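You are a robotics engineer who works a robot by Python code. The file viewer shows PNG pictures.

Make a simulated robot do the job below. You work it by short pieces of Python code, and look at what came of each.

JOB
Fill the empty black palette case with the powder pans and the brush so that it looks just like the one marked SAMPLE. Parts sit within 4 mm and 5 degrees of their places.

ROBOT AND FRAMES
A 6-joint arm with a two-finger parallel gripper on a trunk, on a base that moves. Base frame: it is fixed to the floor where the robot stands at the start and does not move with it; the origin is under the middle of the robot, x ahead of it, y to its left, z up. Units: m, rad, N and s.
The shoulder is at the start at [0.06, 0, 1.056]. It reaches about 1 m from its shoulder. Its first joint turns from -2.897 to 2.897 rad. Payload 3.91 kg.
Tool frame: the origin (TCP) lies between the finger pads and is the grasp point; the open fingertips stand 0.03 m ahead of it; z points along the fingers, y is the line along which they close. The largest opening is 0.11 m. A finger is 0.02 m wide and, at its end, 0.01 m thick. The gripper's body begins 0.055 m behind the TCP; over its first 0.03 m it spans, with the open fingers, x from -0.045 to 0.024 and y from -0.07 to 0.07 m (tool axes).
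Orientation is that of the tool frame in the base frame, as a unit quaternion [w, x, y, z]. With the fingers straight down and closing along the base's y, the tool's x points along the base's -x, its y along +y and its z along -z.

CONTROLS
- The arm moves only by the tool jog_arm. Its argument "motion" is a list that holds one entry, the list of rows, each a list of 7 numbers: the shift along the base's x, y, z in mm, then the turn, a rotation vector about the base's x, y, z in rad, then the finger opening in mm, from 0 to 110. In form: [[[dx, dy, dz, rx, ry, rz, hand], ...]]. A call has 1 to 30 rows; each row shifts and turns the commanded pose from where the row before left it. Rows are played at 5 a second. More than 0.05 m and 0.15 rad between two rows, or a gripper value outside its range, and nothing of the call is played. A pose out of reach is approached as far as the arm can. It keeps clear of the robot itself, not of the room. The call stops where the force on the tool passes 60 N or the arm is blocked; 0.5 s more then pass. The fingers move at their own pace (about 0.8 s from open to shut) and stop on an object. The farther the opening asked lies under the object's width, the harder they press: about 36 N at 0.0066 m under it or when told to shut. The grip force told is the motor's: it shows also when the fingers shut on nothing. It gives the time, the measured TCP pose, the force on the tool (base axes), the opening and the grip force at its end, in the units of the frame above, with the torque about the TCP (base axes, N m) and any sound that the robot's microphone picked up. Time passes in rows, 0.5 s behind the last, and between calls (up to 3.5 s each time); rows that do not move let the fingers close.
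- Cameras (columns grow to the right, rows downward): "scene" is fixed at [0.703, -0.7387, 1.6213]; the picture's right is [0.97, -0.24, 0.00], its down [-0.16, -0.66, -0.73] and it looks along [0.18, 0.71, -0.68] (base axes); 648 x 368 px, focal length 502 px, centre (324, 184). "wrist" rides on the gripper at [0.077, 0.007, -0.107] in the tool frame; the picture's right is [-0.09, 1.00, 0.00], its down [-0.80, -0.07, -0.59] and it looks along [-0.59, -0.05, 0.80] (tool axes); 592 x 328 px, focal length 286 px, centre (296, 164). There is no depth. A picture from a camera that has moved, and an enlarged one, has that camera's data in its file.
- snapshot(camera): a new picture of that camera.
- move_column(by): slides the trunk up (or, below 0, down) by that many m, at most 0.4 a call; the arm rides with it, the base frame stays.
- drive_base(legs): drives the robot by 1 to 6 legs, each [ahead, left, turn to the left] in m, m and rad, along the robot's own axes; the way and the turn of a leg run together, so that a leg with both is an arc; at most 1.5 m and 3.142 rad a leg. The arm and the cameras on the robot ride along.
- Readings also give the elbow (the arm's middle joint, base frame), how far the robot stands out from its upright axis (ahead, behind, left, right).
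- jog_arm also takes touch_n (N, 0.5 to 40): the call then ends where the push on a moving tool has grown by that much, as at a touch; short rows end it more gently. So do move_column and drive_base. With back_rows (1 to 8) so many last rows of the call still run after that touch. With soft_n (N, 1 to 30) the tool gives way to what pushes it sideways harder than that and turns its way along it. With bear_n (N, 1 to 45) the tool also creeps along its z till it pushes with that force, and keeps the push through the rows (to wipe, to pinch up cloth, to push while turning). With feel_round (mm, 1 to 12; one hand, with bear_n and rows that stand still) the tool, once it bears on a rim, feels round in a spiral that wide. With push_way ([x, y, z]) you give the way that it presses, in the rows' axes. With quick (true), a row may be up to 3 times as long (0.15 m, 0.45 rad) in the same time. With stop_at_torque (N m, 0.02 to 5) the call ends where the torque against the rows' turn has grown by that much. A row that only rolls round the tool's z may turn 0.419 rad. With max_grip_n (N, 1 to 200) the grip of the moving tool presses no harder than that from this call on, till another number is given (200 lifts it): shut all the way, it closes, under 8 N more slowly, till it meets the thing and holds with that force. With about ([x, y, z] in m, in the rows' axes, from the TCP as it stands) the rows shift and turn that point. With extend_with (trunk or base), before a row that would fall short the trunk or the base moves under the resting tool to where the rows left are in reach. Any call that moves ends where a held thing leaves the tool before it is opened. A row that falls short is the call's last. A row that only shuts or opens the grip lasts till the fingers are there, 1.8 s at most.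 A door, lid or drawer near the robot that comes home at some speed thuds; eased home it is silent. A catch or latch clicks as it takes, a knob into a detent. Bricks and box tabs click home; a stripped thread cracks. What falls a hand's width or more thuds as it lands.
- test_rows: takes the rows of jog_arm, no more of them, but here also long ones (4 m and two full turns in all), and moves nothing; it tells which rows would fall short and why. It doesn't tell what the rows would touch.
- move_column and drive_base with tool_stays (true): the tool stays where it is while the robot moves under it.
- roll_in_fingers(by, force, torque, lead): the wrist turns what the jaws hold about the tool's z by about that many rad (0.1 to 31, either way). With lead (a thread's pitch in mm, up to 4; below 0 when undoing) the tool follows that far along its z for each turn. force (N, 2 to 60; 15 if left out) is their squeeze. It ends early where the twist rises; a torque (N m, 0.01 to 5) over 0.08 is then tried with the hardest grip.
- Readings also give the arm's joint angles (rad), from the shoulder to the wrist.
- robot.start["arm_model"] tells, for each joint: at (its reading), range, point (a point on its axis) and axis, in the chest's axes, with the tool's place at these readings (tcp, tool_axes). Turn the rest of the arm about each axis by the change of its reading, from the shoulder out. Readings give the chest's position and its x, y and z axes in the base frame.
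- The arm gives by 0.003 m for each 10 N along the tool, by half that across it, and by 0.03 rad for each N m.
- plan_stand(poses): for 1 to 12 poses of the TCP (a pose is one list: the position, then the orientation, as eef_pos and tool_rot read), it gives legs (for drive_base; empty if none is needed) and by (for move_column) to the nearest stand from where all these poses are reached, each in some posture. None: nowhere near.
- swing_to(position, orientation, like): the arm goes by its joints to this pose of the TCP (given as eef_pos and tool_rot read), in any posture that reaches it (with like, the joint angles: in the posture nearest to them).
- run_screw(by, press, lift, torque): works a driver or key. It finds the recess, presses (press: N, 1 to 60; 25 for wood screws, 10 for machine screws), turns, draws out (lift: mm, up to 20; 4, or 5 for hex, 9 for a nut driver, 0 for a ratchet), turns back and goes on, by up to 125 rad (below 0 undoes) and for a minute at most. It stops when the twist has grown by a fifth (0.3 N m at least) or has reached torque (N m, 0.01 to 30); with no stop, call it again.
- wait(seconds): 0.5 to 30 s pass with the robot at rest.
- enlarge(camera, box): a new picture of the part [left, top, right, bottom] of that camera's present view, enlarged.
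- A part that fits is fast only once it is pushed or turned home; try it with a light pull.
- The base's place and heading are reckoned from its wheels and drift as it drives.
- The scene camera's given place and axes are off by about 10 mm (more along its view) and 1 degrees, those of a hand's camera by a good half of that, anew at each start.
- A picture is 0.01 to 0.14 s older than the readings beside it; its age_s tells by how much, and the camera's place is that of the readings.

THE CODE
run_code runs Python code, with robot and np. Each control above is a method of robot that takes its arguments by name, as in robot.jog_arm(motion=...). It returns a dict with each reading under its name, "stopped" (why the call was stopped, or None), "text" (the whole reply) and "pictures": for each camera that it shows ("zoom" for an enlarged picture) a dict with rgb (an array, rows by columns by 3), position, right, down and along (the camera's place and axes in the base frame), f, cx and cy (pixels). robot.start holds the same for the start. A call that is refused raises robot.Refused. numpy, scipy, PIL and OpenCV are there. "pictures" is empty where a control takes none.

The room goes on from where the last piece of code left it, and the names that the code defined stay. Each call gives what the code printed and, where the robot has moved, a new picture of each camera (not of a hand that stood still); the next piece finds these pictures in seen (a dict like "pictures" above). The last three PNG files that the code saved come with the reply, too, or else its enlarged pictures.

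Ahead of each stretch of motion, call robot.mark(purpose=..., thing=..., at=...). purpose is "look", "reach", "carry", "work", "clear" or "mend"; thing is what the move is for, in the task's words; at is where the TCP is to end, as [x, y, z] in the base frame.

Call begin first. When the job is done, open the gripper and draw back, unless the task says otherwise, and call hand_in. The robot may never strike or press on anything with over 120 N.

Request:
begin()

```text
The code runs in /workdir/runs/start0.
time: 0.0
eef_pos: [0.4697, -0.1856, 1.0173]
tool_rot: [0.0, 0.001, 1.0, 0.0]
ft_force: [0.1, 0.9, 0.8]
ft_torque: [-0.01, -0.05, 0.0]
grip_width: 0.1104
gripper_force: 0.0
joint angles: [0.279, 0.508, 0.0, 1.625, 0.0, 1.009, -0.279]
elbow: [0.2209, -0.0428, 1.4537]
trunk travel left (down, up): [-0.471, 0.069]
robot x, y, heading: [-0.0003, 0.0039, -0.003]
stands out: [0.54, 0.28, 0.28, 0.28]
chest position: [0.001, -0.001, 1.0555]
chest axes: [[1.0, 0.0, -0.0009], [0.0, 1.0, 0.0005], [0.0009, -0.0005, 1.0]]
at 0 s; pictures: scene, wrist
```

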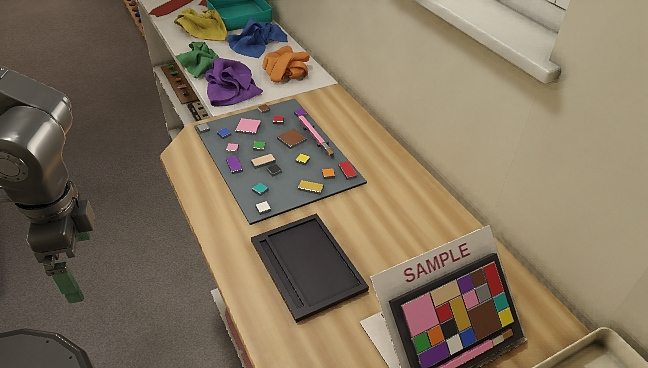

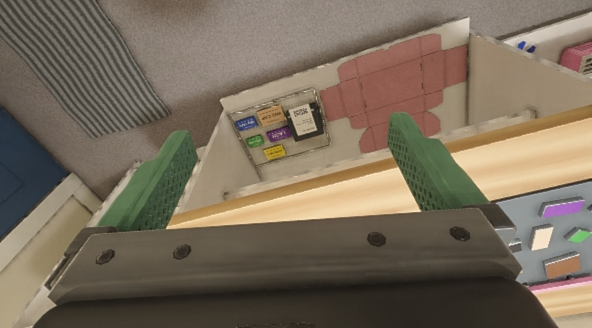

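```python
import numpy as np, cv2, json
from PIL import Image
print(robot.start.keys())
for k,v in robot.start['pictures'].items():
    print(k,{a:(b if a!='rgb' else b.shape) for a,b in v.items()})
print(robot.start['arm_model'])
Z={}
for n,box in dict(sample=[370,220,540,368],mat=[185,90,375,230],case=[235,205,385,325]).items():
    r=robot.enlarge(camera='scene',box=box)
    Z[n]=r['pictures']['zoom']
    print({a:(b if a!='rgb' else b.shape) for a,b in Z[n].items()})
    Image.fromarray(Z[n]['rgb']).save(n+'.png')
```

```text
dict_keys(['stopped', 'text', 'time', 'eef_pos', 'tool_rot', 'ft_force', 'ft_torque', 'grip_width', 'gripper_force', 'joint angles', 'elbow', 'trunk travel left (down, up)', 'robot x, y, heading', 'stands out', 'chest position', 'chest axes', 'pictures', 'arm_model'])
scene {'position': array([ 0.703 , -0.7387,  1.6213]), 'right': array([ 0.9703, -0.2418,  0.    ]), 'down': array([-0.1645, -0.6602, -0.7329]), 'along': array([ 0.1772,  0.7111, -0.6804]), 'f': 501.8, 'cx': 324.0, 'cy': 184.0, 'age_s': 0.081, 'rgb': (368, 648, 3)}
wrist {'position': array([ 0.3912, -0.179 ,  1.1233]), 'right': array([ 0.0882,  0.9961, -0.0018]), 'down': array([ 0.8015, -0.0699,  0.5939]), 'along': array([ 0.5914, -0.0538, -0.8045]), 'f': 285.7, 'cx': 296.0, 'cy': 164.0, 'age_s': 0.021, 'rgb': (328, 592, 3)}
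{'at': [0.27873, 0.50772, 0.0, 1.6249, 0.0, 1.0088, -0.2789], 'range': [[-2.86234, 2.86234], [-1.46608, 2.05949], [0.0, 0.0], [0.03491, 2.6529], [-2.86234, 2.86234], [-2.00713, 2.00713], [-3.00197, 3.00197]], 'point': [[0.0592, 0.0004, -0.1798], [0.0591, 0.0005, 0.0002], [0.1193, -0.0167, 0.113], [0.2177, -0.0448, 0.4004], [0.2859, -0.0643, 0.2968], [0.4673, -0.184, 0.1666], [0.4673, -0.184, 0.0966]], 'axis': [[0.0009, -0.0005, -1.0], [0.2751, 0.9614, -0.0002], [0.0, 0.0, 0.0], [0.2751, 0.9614, -0.0002], [0.8141, -0.2331, -0.532], [0.2751, 0.9614, -0.0002], [0.001, -0.0005, -1.0]], 'slides': [False, False, False, False, False, False, False], 'tcp': [0.4675, -0.1841, -0.0384], 'tool_axes': [[-1.0, -0.0002, -0.001], [-0.0002, 1.0, -0.0005], [0.001, -0.0005, -1.0]]}
{'position': array([ 0.703 , -0.7387,  1.6213]), 'right': array([ 0.9703, -0.2418,  0.    ]), 'down': array([-0.1645, -0.6602, -0.7329]), 'along': array([ 0.1772,  0.7111, -0.6804]), 'f': 1247.7, 'cx': -1.7, 'cy': -89.5, 'age_s': 0.081, 'rgb': (368, 648, 3)}
{'position': array([ 0.703 , -0.7387,  1.6213]), 'right': array([ 0.9703, -0.2418,  0.    ]), 'down': array([-0.1645, -0.6602, -0.7329]), 'along': array([ 0.1772,  0.7111, -0.6804]), 'f': 1319.0, 'cx': 439.7, 'cy': 247.1, 'age_s': 0.081, 'rgb': (368, 648, 3)}
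{'position': array([ 0.703 , -0.7387,  1.6213]), 'right': array([ 0.9703, -0.2418,  0.    ]), 'down': array([-0.1645, -0.6602, -0.7329]), 'along': array([ 0.1772,  0.7111, -0.6804]), 'f': 1538.9, 'cx': 366.9, 'cy': -64.4, 'age_s': 0.081, 'rgb': (368, 648, 3)}
at 0 s; pictures: sample.png, mat.png, case.png
```

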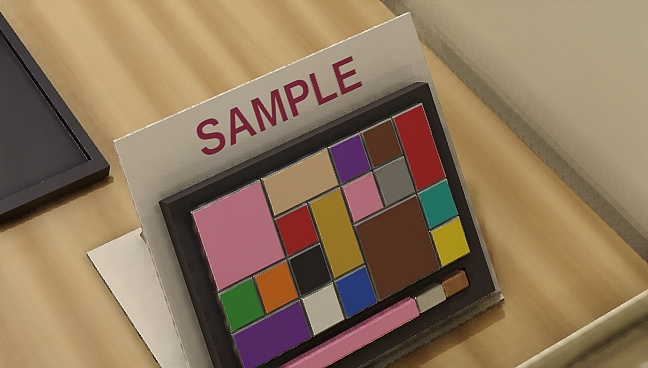

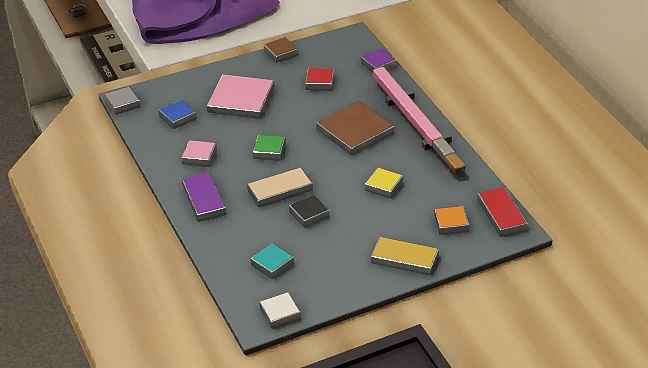

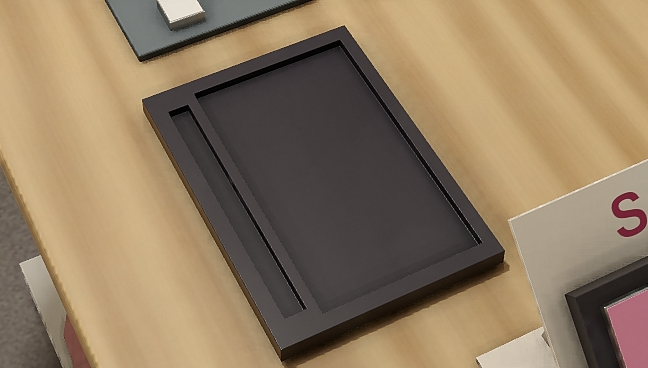

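```python
def zoom(cam,box,name=None):
    r=robot.enlarge(camera=cam,box=box)
    p=r['pictures']['zoom']
    if name:
        Z[name]=p
        Image.fromarray(p['rgb']).save(name+'.png')
    return p
zoom('scene',[385,290,493,351],'s1');zoom('scene',[430,250,538,311],'s2');zoom('scene',[400,307,530,368],'s3')
```

```text
at 0 s; pictures: s1.png, s2.png, s3.png
```

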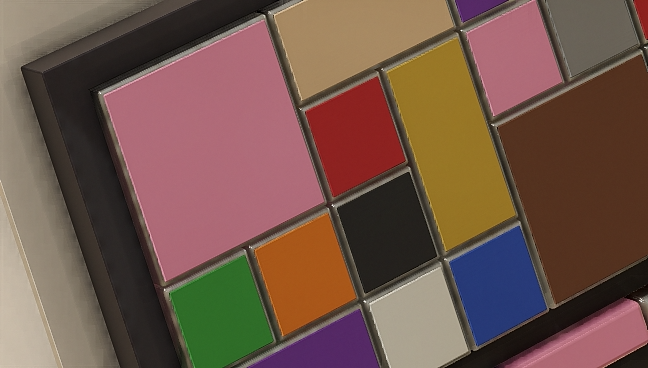

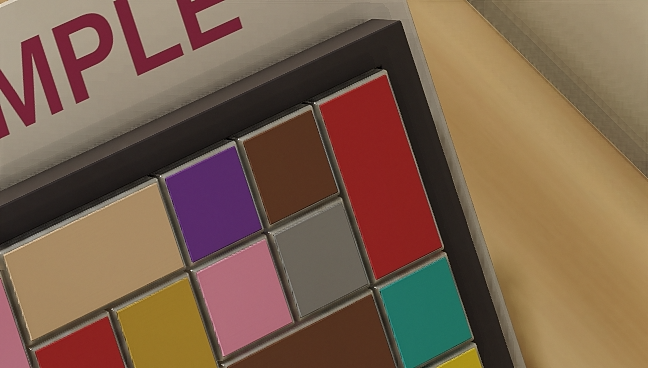

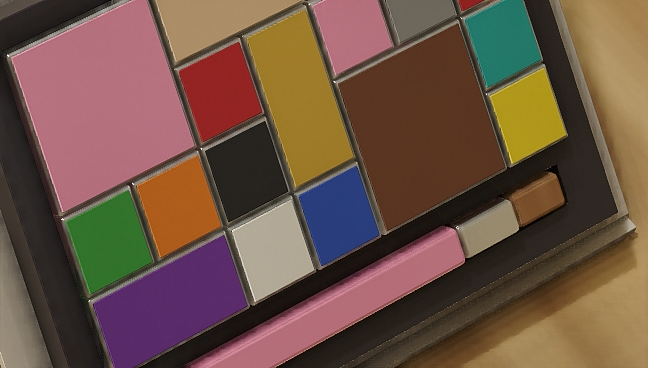

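```python
zoom('scene',[240,208,348,269],'c1');zoom('scene',[270,263,378,324],'c2');zoom('scene',[225,165,333,226],'m1')
```

```text
at 0 s; pictures: c1.png, c2.png, m1.png
```

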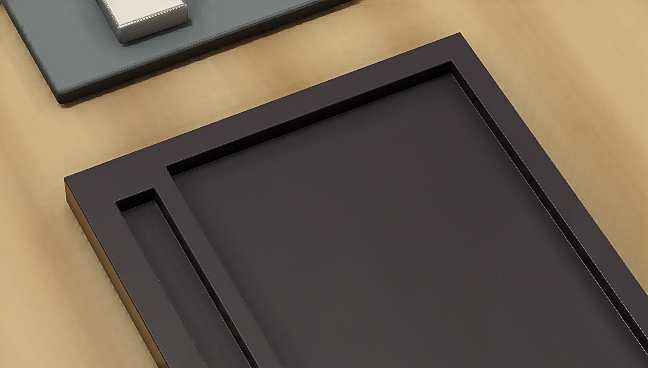

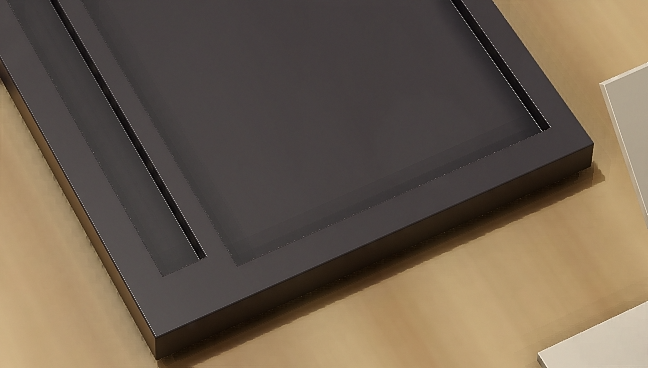

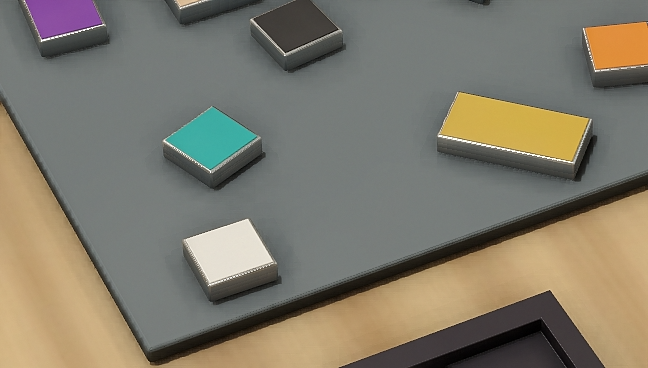

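```python
zoom('scene',[190,110,298,171],'m2');zoom('scene',[245,95,353,156],'m3');zoom('scene',[265,140,373,201],'m4')
```

```text
at 0 s; pictures: m2.png, m3.png, m4.png
```

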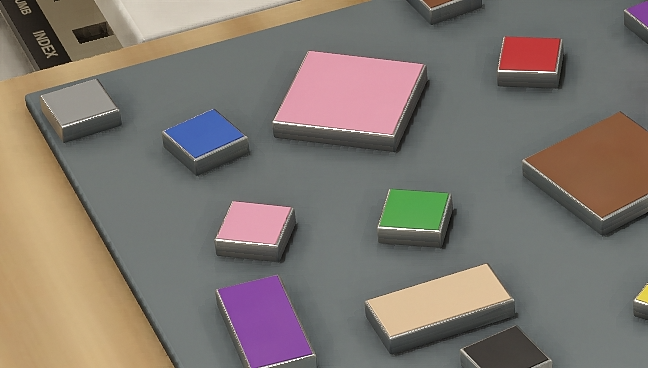

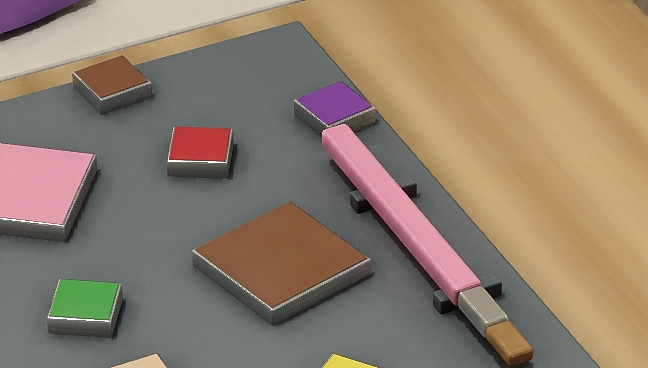

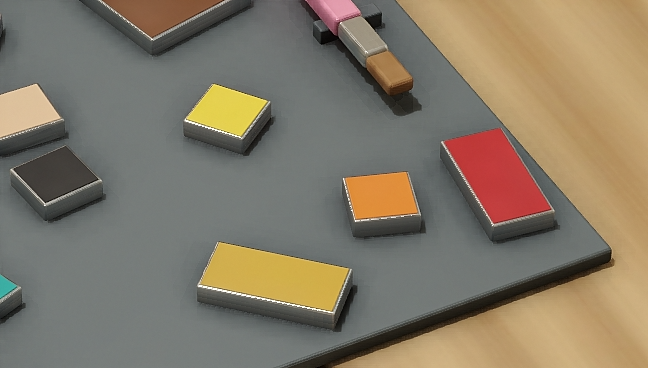

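```python
p=zoom('wrist',[480,175,592,300],'w1')
print({a:(b if a!='rgb' else b.shape) for a,b in p.items()})
for n in Z: print(n, Z[n]['f'],Z[n]['cx'],Z[n]['cy'],Z[n]['rgb'].shape)
```

```text
{'position': array([ 0.3912, -0.179 ,  1.1233]), 'right': array([ 0.0882,  0.9961, -0.0018]), 'down': array([ 0.8015, -0.0699,  0.5939]), 'along': array([ 0.5914, -0.0538, -0.8045]), 'f': 749.7, 'cx': -184.7, 'cy': -28.9, 'age_s': 0.021, 'rgb': (328, 592, 3)}
sample 1247.7 -1.7 -89.5 (368, 648, 3)
mat 1319.0 439.7 247.1 (368, 648, 3)
case 1538.9 366.9 -64.4 (368, 648, 3)
s1 3010.9 -366.0 -635.0 (368, 648, 3)
s2 3010.9 -636.0 -395.0 (368, 648, 3)
s3 2501.3 -378.8 -549.2 (368, 648, 3)
c1 3010.9 504.0 -143.0 (368, 648, 3)
c2 3010.9 324.0 -473.0 (368, 648, 3)
m1 3010.9 594.0 115.0 (368, 648, 3)
m2 3010.9 804.0 445.0 (368, 648, 3)
m3 3010.9 474.0 535.0 (368, 648, 3)
m4 3010.9 354.0 265.0 (368, 648, 3)
w1 749.7 -184.7 -28.9 (328, 592, 3)
at 0 s; pictures: w1.png
```

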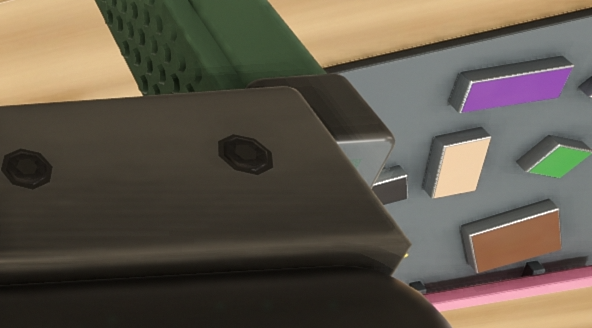

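```python
def ray(p,u,v):
    d=np.array(p['along'])+np.array(p['right'])*(u-p['cx'])/p['f']+np.array(p['down'])*(v-p['cy'])/p['f']
    return np.array(p['position']),d/np.linalg.norm(d)
def onz(p,u,v,z):
    o,d=ray(p,u,v); return o+d*(z-o[2])/d[2]
def tri(rays):
    A=np.zeros((3,3));b=np.zeros(3)
    for o,d in rays:
        M=np.eye(3)-np.outer(d,d);A+=M;b+=M@o
    x=np.linalg.solve(A,b)
    return x,[np.linalg.norm((np.eye(3)-np.outer(d,d))@(x-o)) for o,d in rays]
def proj(p,X):
    X=np.asarray(X,float)-np.array(p['position'])
    z=X@np.array(p['along'])
    return np.stack([p['cx']+p['f']*(X@np.array(p['right']))/z,p['cy']+p['f']*(X@np.array(p['down']))/z],-1)
np.set_printoptions(precision=4,suppress=True,linewidth=150)
for n,a,b in [('purple',(516,90),(204,192)),('beige',(461,167),(280,183)),('green',(558,162),(269,144)),('brown',(516,240),(355,123))]:
    print(n,tri([ray(Z['w1'],*a),ray(Z['mat'],*b)]))
```

```text
purple (array([0.7157, 0.1793, 0.8435]), [np.float64(0.011424936228453102), np.float64(0.011424936228453371)])
beige (array([0.7842, 0.1803, 0.8399]), [np.float64(0.010949097184014683), np.float64(0.010949097184014574)])
green (array([0.7835, 0.2359, 0.8411]), [np.float64(0.012072506276401497), np.float64(0.012072506276401588)])
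brown (array([0.8689, 0.2526, 0.8376]), [np.float64(0.012102604856983015), np.float64(0.012102604856983027)])
at 0 s; pictures: none, as the robot has not moved
```

```python
z0=0.84
cs={'outFL':('c1',459,32),'outNL':('c1',65,178),'outNR':('c2',155,336),'outFR':('c2',593,143),
'inFL':('c1',452,60),'inNL':('c1',166,166),'inNR':('c2',237,266),'inFR':('c2',551,128),
'slFL':('c1',154,187),'slNL':('c1',115,201),'slNR':('c2',164,276),'slFR':('c2',207,258)}
C={k:onz(Z[v[0]],v[1],v[2],z0) for k,v in cs.items()}
for k in C: print(k,C[k])
d=lambda a,b:np.linalg.norm(C[a]-C[b])*1000
print(d('outFL','outNL'),d('outFR','outNR'),d('outFL','outFR'),d('outNL','outNR'))
print(d('inFL','inNL'),d('inFR','inNR'),d('inFL','inFR'),d('inNL','inNR'))
print(d('slFL','slNL'),d('slFR','slNR'),d('slFL','slFR'),d('slNL','slNR'))
pans={'white':('m1',[(183,240),(249,218),(277,262),(210,286)]),
'teal':('m1',[(163,143),(213,106),(262,136),(212,174)]),
'gold':('m1',[(437,135),(458,92),(593,117),(575,164)]),
'black':('m4',[(10,170),(64,146),(103,180),(47,205)]),
'yellow':('m4',[(183,121),(213,83),(271,101),(242,139)]),
'orange':('m4',[(342,177),(409,171),(421,214),(353,222)]),
'red2':('m4',[(440,141),(501,127),(555,210),(492,226)]),
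'gray':('m2',[(40,94),(97,79),(120,110),(62,126)]),
'blue':('m2',[(162,131),(214,109),(248,137),(195,160)]),
'pink4':('m2',[(273,121),(308,51),(427,64),(396,137)]),
'pink1':('m2',[(215,239),(232,201),(295,207),(279,246)]),
'green':('m2',[(378,227),(389,188),(452,192),(442,232)]),
'beige':('m2',[(365,301),(487,263),(515,298),(391,338)]),
'red1':('m3',[(167,161),(173,126),(233,127),(229,163)]),
'brown1':('m3',[(73,71),(125,56),(152,82),(100,99)]),
'purple1':('m3',[(294,99),(340,81),(376,109),(329,128)]),
'brown4':('m3',[(192,250),(290,201),(371,259),(273,310)]),
'purple2':('mat',[(182,178),(209,173),(226,206),(198,212)]),
}
P0={}
for k,(im,pts) in pans.items():
    X=np.array([onz(Z[im],u,v,z0) for u,v in pts]);P0[k]=X
    e=np.roll(X,-1,0)-X
    print(k,X.mean(0),np.linalg.norm(e,axis=1)*1000,np.degrees(np.arctan2(e[:,1],e[:,0])).round(1))
# heights
def hgt(im,top,bot,z=z0):
    X=onz(Z[im],*top,z); best=min(np.arange(0,0.03,0.0001),key=lambda h:np.linalg.norm(proj(Z[im],X-[0,0,h])-bot)); return best
print('pan',hgt('m1',(210,286),(212,301)),hgt('m1',(575,164),(574,179)),hgt('m3',(273,310),(274,325)))
print('case out',hgt('c2',(155,336),(157,360)),hgt('c2',(593,143),(591,166)),'in',hgt('c1',(452,60),(451,72)),hgt('c1',(154,187),(155,200)))
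print('mat',hgt('m1',(149,353),(150,363)))
```

```text
outFL [ 0.8685 -0.0078  0.84  ]
outNL [ 0.7217 -0.0424  0.84  ]
outNR [ 0.7729 -0.2513  0.84  ]
outFR [ 0.9196 -0.217   0.84  ]
inFL [ 0.8629 -0.0206  0.84  ]
inNL [ 0.7561 -0.0454  0.84  ]
inNR [ 0.8018 -0.2337  0.84  ]
inFR [ 0.9086 -0.2084  0.84  ]
slFL [ 0.7506 -0.0538  0.84  ]
slNL [ 0.7368 -0.0568  0.84  ]
slNR [ 0.7797 -0.2318  0.84  ]
slFR [ 0.7936 -0.2288  0.84  ]
150.78087510196005 150.64887577259887 215.3638989093674 215.05833569396248
109.59174016617753 109.72742245278594 193.2821613768834 193.74327337378915
14.164397614064338 14.228230538233062 180.1568055820936 180.18835045193015
white [0.7603 0.0392 0.84  ] [25.786  25.6075 26.0949 26.1856] [  12.2  -75.9 -166.5  103.4]
teal [0.7632 0.0995 0.84  ] [26.6893 26.1617 26.7902 26.2038] [  36.5  -53.8 -143.4  126. ]
gold [0.876  0.0787 0.84  ] [25.1684 53.8016 26.7365 54.6801] [  59.5  -29.2 -118.6  149.1]
black [0.8051 0.1568 0.84  ] [24.9664 26.5212 25.6107 26.3031] [  21.6  -64.7 -158.8  113.9]
yellow [0.879 0.179 0.84 ] [26.5202 26.5004 26.1685 26.4837] [  50.9  -39.6 -129.1  141.1]
orange [0.9264 0.1139 0.84  ] [26.6735 25.7706 26.8182 26.8047] [ -6.3 -94.3 176.   85.3]
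red2 [0.9736 0.1146 0.84  ] [26.122  53.4963 26.4975 54.0345] [   5.3  -82.9 -173.5   96.7]
gray [0.654  0.3665 0.84  ] [25.4829 26.62   25.764  26.9446] [  11.7  -72.6 -167.5  106.8]
blue [0.7044 0.3303 0.84  ] [25.5395 26.5804 25.9492 26.6779] [  24.2  -63.  -155.5  116.2]
pink4 [0.7693 0.3449 0.84  ] [52.419  54.6213 53.9027 55.3773] [  66.3  -24.4 -113.   154.1]
pink1 [0.7186 0.2639 0.84  ] [25.4353 27.124  25.9487 27.3158] [  68.1  -22.5 -111.5  156.4]
green [0.7842 0.2568 0.84  ] [26.181  26.8294 26.7501 26.9638] [  71.8  -19.8 -107.9  159. ]
beige [0.7851 0.1966 0.84  ] [52.9613 25.6735 53.4433 26.063 ] [  13.   -73.6 -166.6  105.3]
red1 [0.8504 0.3543 0.84  ] [26.5408 26.8603 27.2562 27.427 ] [  74.5  -15.6 -104.3  162.9]
brown1 [0.8207 0.4157 0.84  ] [25.7943 25.2703 26.1743 26.5301] [  14.2  -70.2 -163.   108.8]
purple1 [0.9146 0.3701 0.84  ] [24.831  27.8395 25.3338 28.0012] [  21.1  -66.6 -158.5  112.4]
brown4 [0.8696 0.2672 0.84  ] [53.0232 54.6117 52.6545 54.6191] [  26.9  -62.6 -153.1  117.8]
purple2 [0.7155 0.2015 0.84  ] [25.0478 51.1417 25.4724 51.9611] [   2.8  -79.4 -175.3  100. ]
pan 0.0077 0.0077 0.0079
case out 0.013000000000000001 0.012100000000000001 in 0.0061 0.0067
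mat 0.0051
at 0 s; pictures: none, as the robot has not moved
```

```python
S0=robot.start['pictures']['scene'];W0=robot.start['pictures']['wrist']
th=np.radians(13.6);U=np.array([np.cos(th),np.sin(th),0]);V=np.array([-np.sin(th),np.cos(th),0])
uv=lambda X:np.array([X@U,X@V,X[2]])
for px in [(160,152),(205,262),(250,368),(185,124),(338,84),(590,334),(360,322)]:
    X=onz(S0,*px,0.827);print('scene',px,X,uv(X))
for px in [(172,218),(400,160),(590,108)]:
    X=onz(W0,*px,0.827);print('wrist',px,X,uv(X))
# sample PnP, pan-top corners in grid units (27.5 mm)
pt=0.0275
obs=[((0,0),(190,211)),((7,0),(419,103)),((7,4),(470,253)),((2,0),(261,179)),((0,2),(219,292)),((4,4),(378,300)),((2,4),(313,335))]
obj=np.array([[a*pt,b*pt,0] for (a,b),_ in obs]);im=np.array([q for _,q in obs],float)
p=Z['sample'];K=np.array([[p['f'],0,p['cx']],[0,p['f'],p['cy']],[0,0,1]])
ok,rv,tv=cv2.solvePnP(obj,im,K,None,flags=cv2.SOLVEPNP_IPPE)
Rc=np.stack([p['right'],p['down'],p['along']],1);R=Rc@cv2.Rodrigues(rv)[0];t=Rc@tv.ravel()+p['position']
print(R,t)
n=R[:,2];o0=t+n*0.015
for px in [(114,140),(410,13),(503,298),(190,368)]:
    o,d=ray(p,*px);X=o+d*((o0-o)@n)/(d@n);print('board',px,X,uv(X))
for k in C: print(k,uv(C[k]))
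for k in P0: print(k,uv(P0[k].mean(0)))
print(robot.plan_stand(poses=[[0.974,0.115,0.87,0,0,1,0],[0.915,0.37,0.87,0,0,1,0],[0.654,0.366,0.87,0,0,1,0],[0.9,-0.2,0.87,0,0,1,0]])['text'])
zoom('scene',[0,184,324,368],'floor');
```

```text
scene (160, 152) [0.5408 0.3045 0.827 ] [0.5972 0.1688 0.827 ]
scene (205, 262) [ 0.6245 -0.0729  0.827 ] [ 0.5899 -0.2177  0.827 ]
scene (250, 368) [ 0.6811 -0.3164  0.827 ] [ 0.5876 -0.4676  0.827 ]
scene (185, 124) [0.6066 0.4097 0.827 ] [0.686  0.2556 0.827 ]
scene (338, 84) [1.0554 0.5039 0.827 ] [1.1443 0.2416 0.827 ]
scene (590, 334) [ 1.2703 -0.3982  0.827 ] [ 1.141  -0.6857  0.827 ]
scene (360, 322) [ 0.8845 -0.2774  0.827 ] [ 0.7945 -0.4776  0.827 ]
wrist (172, 218) [ 0.6931 -0.393   0.827 ] [ 0.5813 -0.5449  0.827 ]
wrist (400, 160) [ 0.6142 -0.0662  0.827 ] [ 0.5814 -0.2087  0.827 ]
wrist (590, 108) [0.5598 0.1373 0.827 ] [0.5764 0.0018 0.827 ]
[[ 0.9713  0.1604 -0.1757]
 [ 0.2374 -0.6986  0.675 ]
 [-0.0145 -0.6974 -0.7166]] [ 0.9347 -0.3236  0.9303]
board (114, 140) [ 0.8949 -0.2792  0.9609] [ 0.8042 -0.4818  0.9609]
board (410, 13) [ 1.1373 -0.2208  0.9566] [ 1.0535 -0.482   0.9566]
board (503, 298) [ 1.1685 -0.3722  0.8062] [ 1.0482 -0.6366  0.8062]
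board (190, 368) [ 0.9186 -0.3887  0.852 ] [ 0.8014 -0.5938  0.852 ]
outFL [ 0.8423 -0.2118  0.84  ]
outNL [ 0.6915 -0.211   0.84  ]
outNR [ 0.6922 -0.426   0.84  ]
outFR [ 0.8428 -0.4272  0.84  ]
inFL [ 0.8338 -0.2229  0.84  ]
inNL [ 0.7243 -0.2219  0.84  ]
inNR [ 0.7244 -0.4157  0.84  ]
inFR [ 0.8341 -0.4162  0.84  ]
slFL [ 0.7169 -0.2288  0.84  ]
slNL [ 0.7028 -0.2285  0.84  ]
slNR [ 0.7034 -0.4087  0.84  ]
slFR [ 0.7176 -0.409   0.84  ]
white [ 0.7482 -0.1407  0.84  ]
teal [ 0.7652 -0.0828  0.84  ]
gold [ 0.8699 -0.1295  0.84  ]
black [ 0.8194 -0.0369  0.84  ]
yellow [ 0.8964 -0.0327  0.84  ]
orange [ 0.9272 -0.1072  0.84  ]
red2 [ 0.9732 -0.1175  0.84  ]
gray [0.7218 0.2025 0.84  ]
blue [0.7623 0.1554 0.84  ]
pink4 [0.8289 0.1543 0.84  ]
pink1 [0.7605 0.0876 0.84  ]
green [0.8226 0.0652 0.84  ]
beige [0.8093 0.0065 0.84  ]
red1 [0.9099 0.1444 0.84  ]
brown1 [0.8955 0.2111 0.84  ]
purple1 [0.976  0.1447 0.84  ]
brown4 [0.908  0.0553 0.84  ]
purple2 [0.7429 0.0276 0.84  ]
legs: [[0.3, 0.075, 0.0]]
by: 0.0
at 0 s; pictures: scene, wrist, floor.png
```

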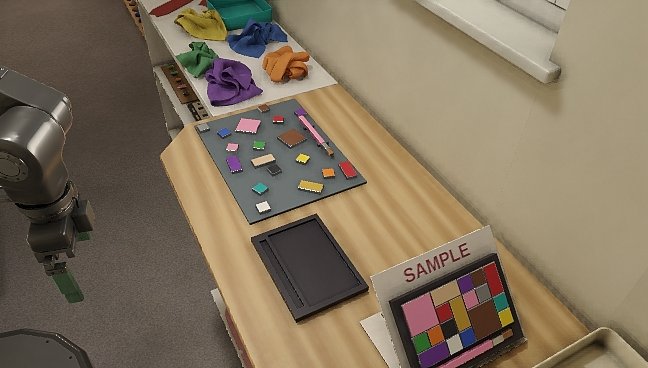

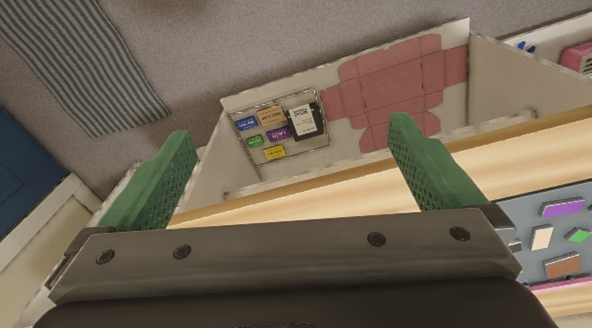

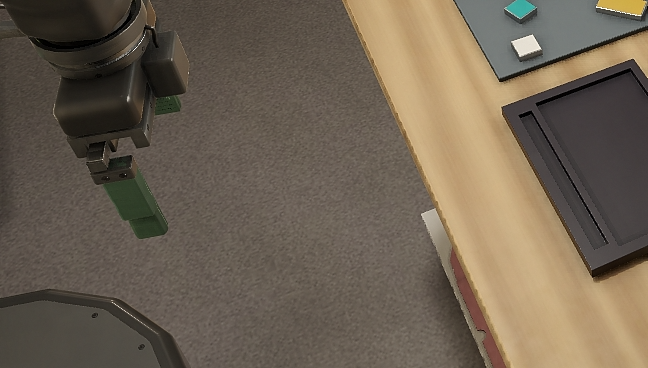

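```python
X,res=tri([ray(W0,469,18),ray(Z['floor'],421,212)]);print('shelf corner',X,uv(X),res)
print([uv(onz(W0,*q,X[2])) for q in [(222,98),(469,18)]])
LOG=[]
def keep(r,tag=''):
    global last
    last=r
    print(tag,'t',r['time'],'pos',np.array(r['eef_pos']),'q',np.array(r['tool_rot']),'F',r['ft_force'],'w',r['grip_width'],'g',r['gripper_force'],'stop',r['stopped'])
    return r
if uv(X)[0]>0.55:
    robot.mark(purpose='reach',thing='powder pans and brush',at=[0.69,-0.186,1.017])
    r=keep(robot.drive_base(legs=[[0.22,0,0]]));print(r['text'])
```

```text
shelf corner [0.5761 0.2793 0.2597] [0.6256 0.136  0.2597] [np.float64(0.0028422843421697396), np.float64(0.0028422843421696737)]
[array([ 0.6163, -0.6123,  0.2597]), array([0.6233, 0.1338, 0.2597])]
 t 2.0 pos [ 0.6916 -0.1852  1.0158] q [-0.001  0.     1.     0.001] F [0.1, -0.3, -0.5] w 0.1104 g 0.1 stop None
time: 2.0
eef_pos: [0.6916, -0.1852, 1.0158]
tool_rot: [-0.001, 0.0, 1.0, 0.001]
ft_force: [0.1, -0.3, -0.5]
ft_torque: [0.01, 0.03, -0.01]
grip_width: 0.1104
gripper_force: 0.1
joint angles: [0.279, 0.51, 0.0, 1.623, 0.0, 1.011, -0.279]
elbow: [0.441, -0.0446, 1.4556]
trunk travel left (down, up): [-0.471, 0.069]
robot x, y, heading: [0.218, -0.0056, 0.001]
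stands out: [0.54, 0.28, 0.28, 0.28]
chest position: [0.222, -0.0015, 1.0553]
chest axes: [[1.0, 0.0016, -0.0011], [-0.0016, 1.0, 0.0005], [0.0011, -0.0005, 1.0]]
at 2 s; pictures: scene, wrist
```

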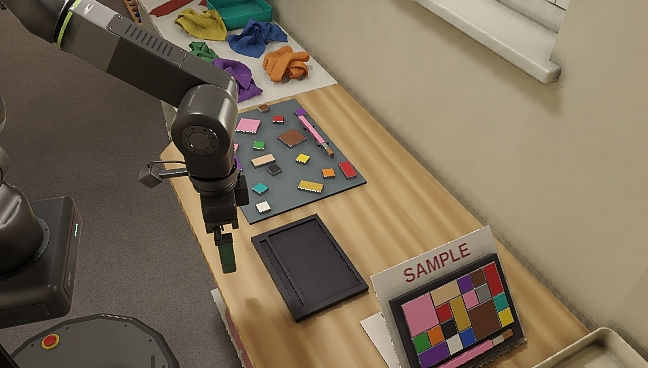

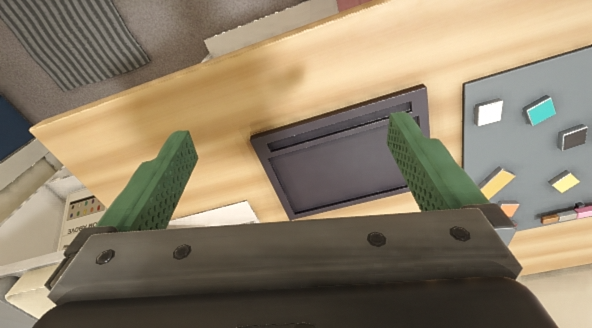

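```python
import time, pickle
from scipy.spatial.transform import Rotation as Rot
def mosaic(cam,k=4,region=None):
    """stitched picture, k times enlarged, of region [l,t,r,b] (rounded out to tiles)"""
    W,H=(592,328) if cam=='wrist' else (648,368)
    tw,thh=W/k,H/k
    l,t,r,b=region or [0,0,W,H]
    nx=int(np.ceil((r-l)/tw-1e-6));ny=int(np.ceil((b-t)/thh-1e-6))
    l=min(max(l,0),W-nx*tw);t=min(max(t,0),H-ny*thh)
    img=np.zeros((ny*H,nx*W,3),np.uint8);p0=None;chk=[]
    for j in range(ny):
        for i in range(nx):
            p=robot.enlarge(camera=cam,box=[l+i*tw,t+j*thh,l+(i+1)*tw,t+(j+1)*thh])['pictures']['zoom']
            img[j*H:(j+1)*H,i*W:(i+1)*W]=p['rgb']
            if p0 is None:p0=dict(p)
            chk.append((p['cx']+i*W-p0['cx'],p['cy']+j*H-p0['cy'],p['f']-p0['f'],np.abs(p['position']-p0['position']).max()*1000))
    if np.abs(chk).max()>0.3: print('tile mismatch',chk)
    p0['rgb']=img
    return p0
t0=time.time()
A1=mosaic('wrist',4,[148,40,592,286]);print(time.time()-t0,{a:(b if a!='rgb' else b.shape) for a,b in A1.items()})
Image.fromarray(A1['rgb']).save('A1.png')
```

```text
3.086826801300049 {'position': array([ 0.6152, -0.1788,  1.1229]), 'right': array([0.0857, 0.9963, 0.0009]), 'down': array([ 0.803 , -0.0696,  0.5919]), 'along': array([ 0.5899, -0.05  , -0.806 ]), 'f': 1142.8, 'cx': 592.0, 'cy': 496.0, 'age_s': 0.033, 'rgb': (984, 1776, 3)}
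at 2 s; pictures: A1.png
```

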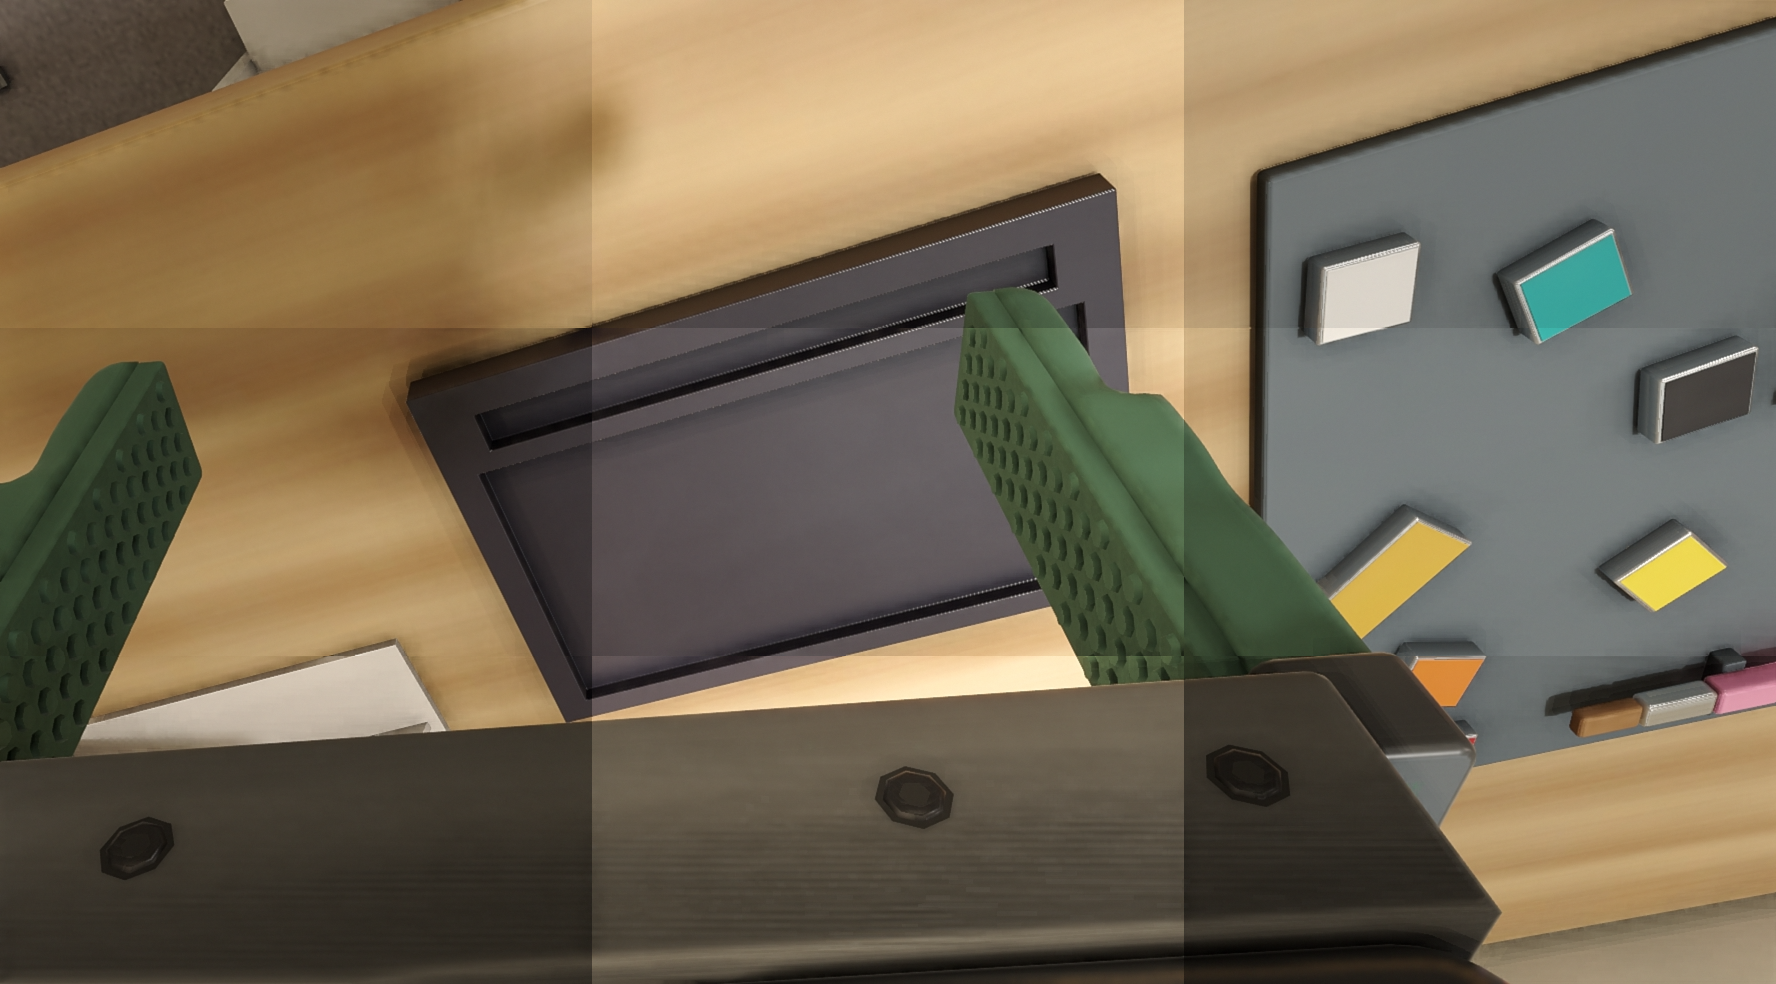

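```python
from scipy.optimize import least_squares
wobs={'outNL':(1115,189),'outNR':(408,400),'outFR':(568,721),'slNL':(1053,245),'slFL':(1058,288),'slNR':(475,415),'slFR':(491,450),'inNL':(1084,303),'inNR':(480,475),'inFR':(587,699)}
for k in wobs:
    X,res=tri([ray(A1,*wobs[k]),ray(Z[cs[k][0]],*cs[k][1:])]);print(k,X,np.round(res[0],4),onz(A1,*wobs[k],0.838))
CW={k:onz(A1,*wobs[k],0.838) for k in wobs}
d=lambda a,b:round(np.linalg.norm(CW[a]-CW[b])*1000,2)
print(d('outNL','outNR'),d('outNR','outFR'),d('inNL','inNR'),d('inNR','inFR'),d('slNL','slNR'),d('slNL','slFL'),d('slNR','slFR'))
for n,pts in dict(white=[(1322,268),(1420,243),(1411,320),(1318,345)],teal=[(1514,286),(1614,228),(1632,293),(1535,344)],black=[(1657,381),(1757,346),(1749,414),(1655,444)],yellow=[(1615,580),(1688,532),(1726,566),(1655,612)]).items():
    X=np.array([onz(A1,*q,0.840) for q in pts]);e=np.roll(X,-1,0)-X
    print(n,X.mean(0),X.mean(0)-P0[n].mean(0),np.linalg.norm(e,axis=1)*1000,np.degrees(np.arctan2(e[:,1],e[:,0])).round(1))
# fingertips: pad's front corners, at y=+-55.2 mm
Rt=Rot.from_quat(np.roll(last['tool_rot'],-1)).as_matrix();pt_=np.array(last['eef_pos'])
for q,y in [((966,293),0.0552),((955,414),0.0552),((163,363),-0.0552),((202,472),-0.0552)]:
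    o,dd=ray(A1,*q);o=Rt.T@(o-pt_);dd=Rt.T@dd
    print(q,o+dd*(y-o[1])/dd[1],o+dd*(0.03-o[2])/dd[2])
print(robot.test_rows(motion=[[[70,224,-100,0,0,0.22,40]]])['text'])
```

```text
outNL [ 0.7218 -0.0692  0.8715] 0.0013 [ 0.7373 -0.0534  0.838 ]
outNR [ 0.7773 -0.2482  0.841 ] 0.0053 [ 0.7845 -0.2469  0.838 ]
outFR [ 0.9212 -0.2145  0.8385] 0.0015 [ 0.9235 -0.2138  0.838 ]
slNL [ 0.7364 -0.0795  0.8675] 0.0012 [ 0.7516 -0.067   0.838 ]
slFL [ 0.7495 -0.0754  0.8654] 0.0007 [ 0.7645 -0.0637  0.838 ]
slNR [ 0.7836 -0.2296  0.8423] 0.005 [ 0.7913 -0.2282  0.838 ]
slFR [ 0.7969 -0.2265  0.8418] 0.0044 [ 0.804  -0.2252  0.838 ]
inNL [ 0.7545 -0.068   0.8657] 0.0002 [ 0.7697 -0.0559  0.838 ]
inNR [ 0.8053 -0.2312  0.8418] 0.0047 [ 0.8128 -0.2298  0.838 ]
inFR [ 0.9098 -0.2066  0.8393] 0.0014 [ 0.9128 -0.2059  0.838 ]
199.2 142.91 179.22 102.8 166.02 13.28 13.05
white [0.7728 0.0197 0.84  ] [ 0.0125 -0.0195  0.    ] [24.2916 23.8247 24.0565 24.5883] [ 102.2   12.8  -76.  -166.6]
teal [0.7757 0.0748 0.84  ] [ 0.0125 -0.0247  0.    ] [24.7186 23.8665 24.424  22.8485] [ 127.3   33.4  -55.  -145.9]
black [0.8147 0.1269 0.84  ] [ 0.0095 -0.0299 -0.    ] [24.5748 25.1336 24.0959 24.4592] [ 112.5   21.6  -69.1 -157.2]
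yellow [0.8832 0.1486 0.84  ] [ 0.0042 -0.0303  0.    ] [23.4156 24.4894 23.1625 24.9671] [ 142.8   50.4  -35.9 -128.9]
(966, 293) [-0.0043  0.0552  0.0474] [0.0049 0.0497 0.03  ]
(955, 414) [-0.0245  0.0552  0.0457] [-0.014   0.0502  0.03  ]
(163, 363) [ 0.0076 -0.0552  0.0223] [ 0.0036 -0.0589  0.03  ]
(202, 472) [-0.0098 -0.0552  0.0225] [-0.0148 -0.0588  0.03  ]
every row is in reach
at 2 s; pictures: scene, wrist
```

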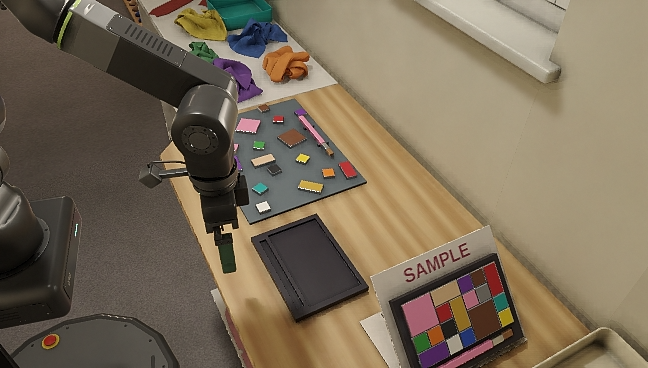

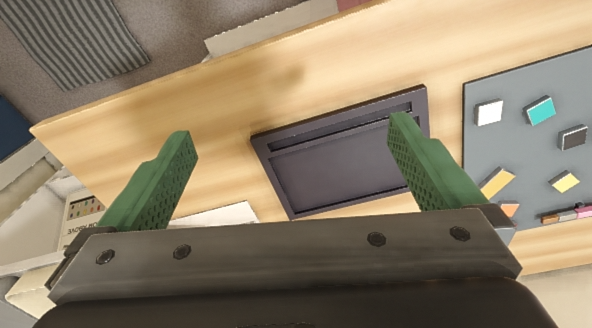

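```python
A1f=mosaic('wrist',3);SF=mosaic('scene',3)
Image.fromarray(A1f['rgb']).save('A1f.png');Image.fromarray(SF['rgb']).save('SF.png')
print(A1f['f'],A1f['cx'],A1f['cy'],SF['f'],SF['cx'],SF['cy'])
```

```text
tile mismatch [(0.0, 0.0, 0.0, np.float64(0.0)), (-0.20000000000004547, -0.30000000000001137, -0.40000000000009095, np.float64(0.0)), (-0.40000000000009095, 0.0, 0.0, np.float64(0.0)), (-0.7000000000000455, -0.10000000000002274, -0.6000000000000227, np.float64(0.0)), (-0.20000000000004547, -0.10000000000002274, -0.6000000000000227, np.float64(0.0)), (0.2999999999999545, -0.10000000000002274, -0.6000000000000227, np.float64(0.0)), (0.0, -0.20000000000004547, 0.0, np.float64(0.0)), (-0.20000000000004547, 0.0999999999999659, -0.40000000000009095, np.float64(0.0)), (-0.40000000000009095, -0.20000000000004547, 0.0, np.float64(0.0))]
tile mismatch [(0.0, 0.0, 0.0, np.float64(0.0)), (0.2999999999999545, 0.0, 0.0, np.float64(0.0)), (0.599999999999909, 0.0, 0.0, np.float64(0.0)), (0.2999999999999545, 0.10000000000002274, 0.40000000000009095, np.float64(0.0)), (0.2999999999999545, 0.10000000000002274, 0.40000000000009095, np.float64(0.0)), (0.2999999999999545, 0.10000000000002274, 0.40000000000009095, np.float64(0.0)), (0.0, 0.20000000000004547, 0.0, np.float64(0.0)), (0.2999999999999545, 0.20000000000004547, 0.0, np.float64(0.0)), (0.599999999999909, 0.20000000000004547, 0.0, np.float64(0.0))]
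857.2 888.2 492.1 1505.0 971.7 551.9
at 2 s; pictures: A1f.png, SF.png
```

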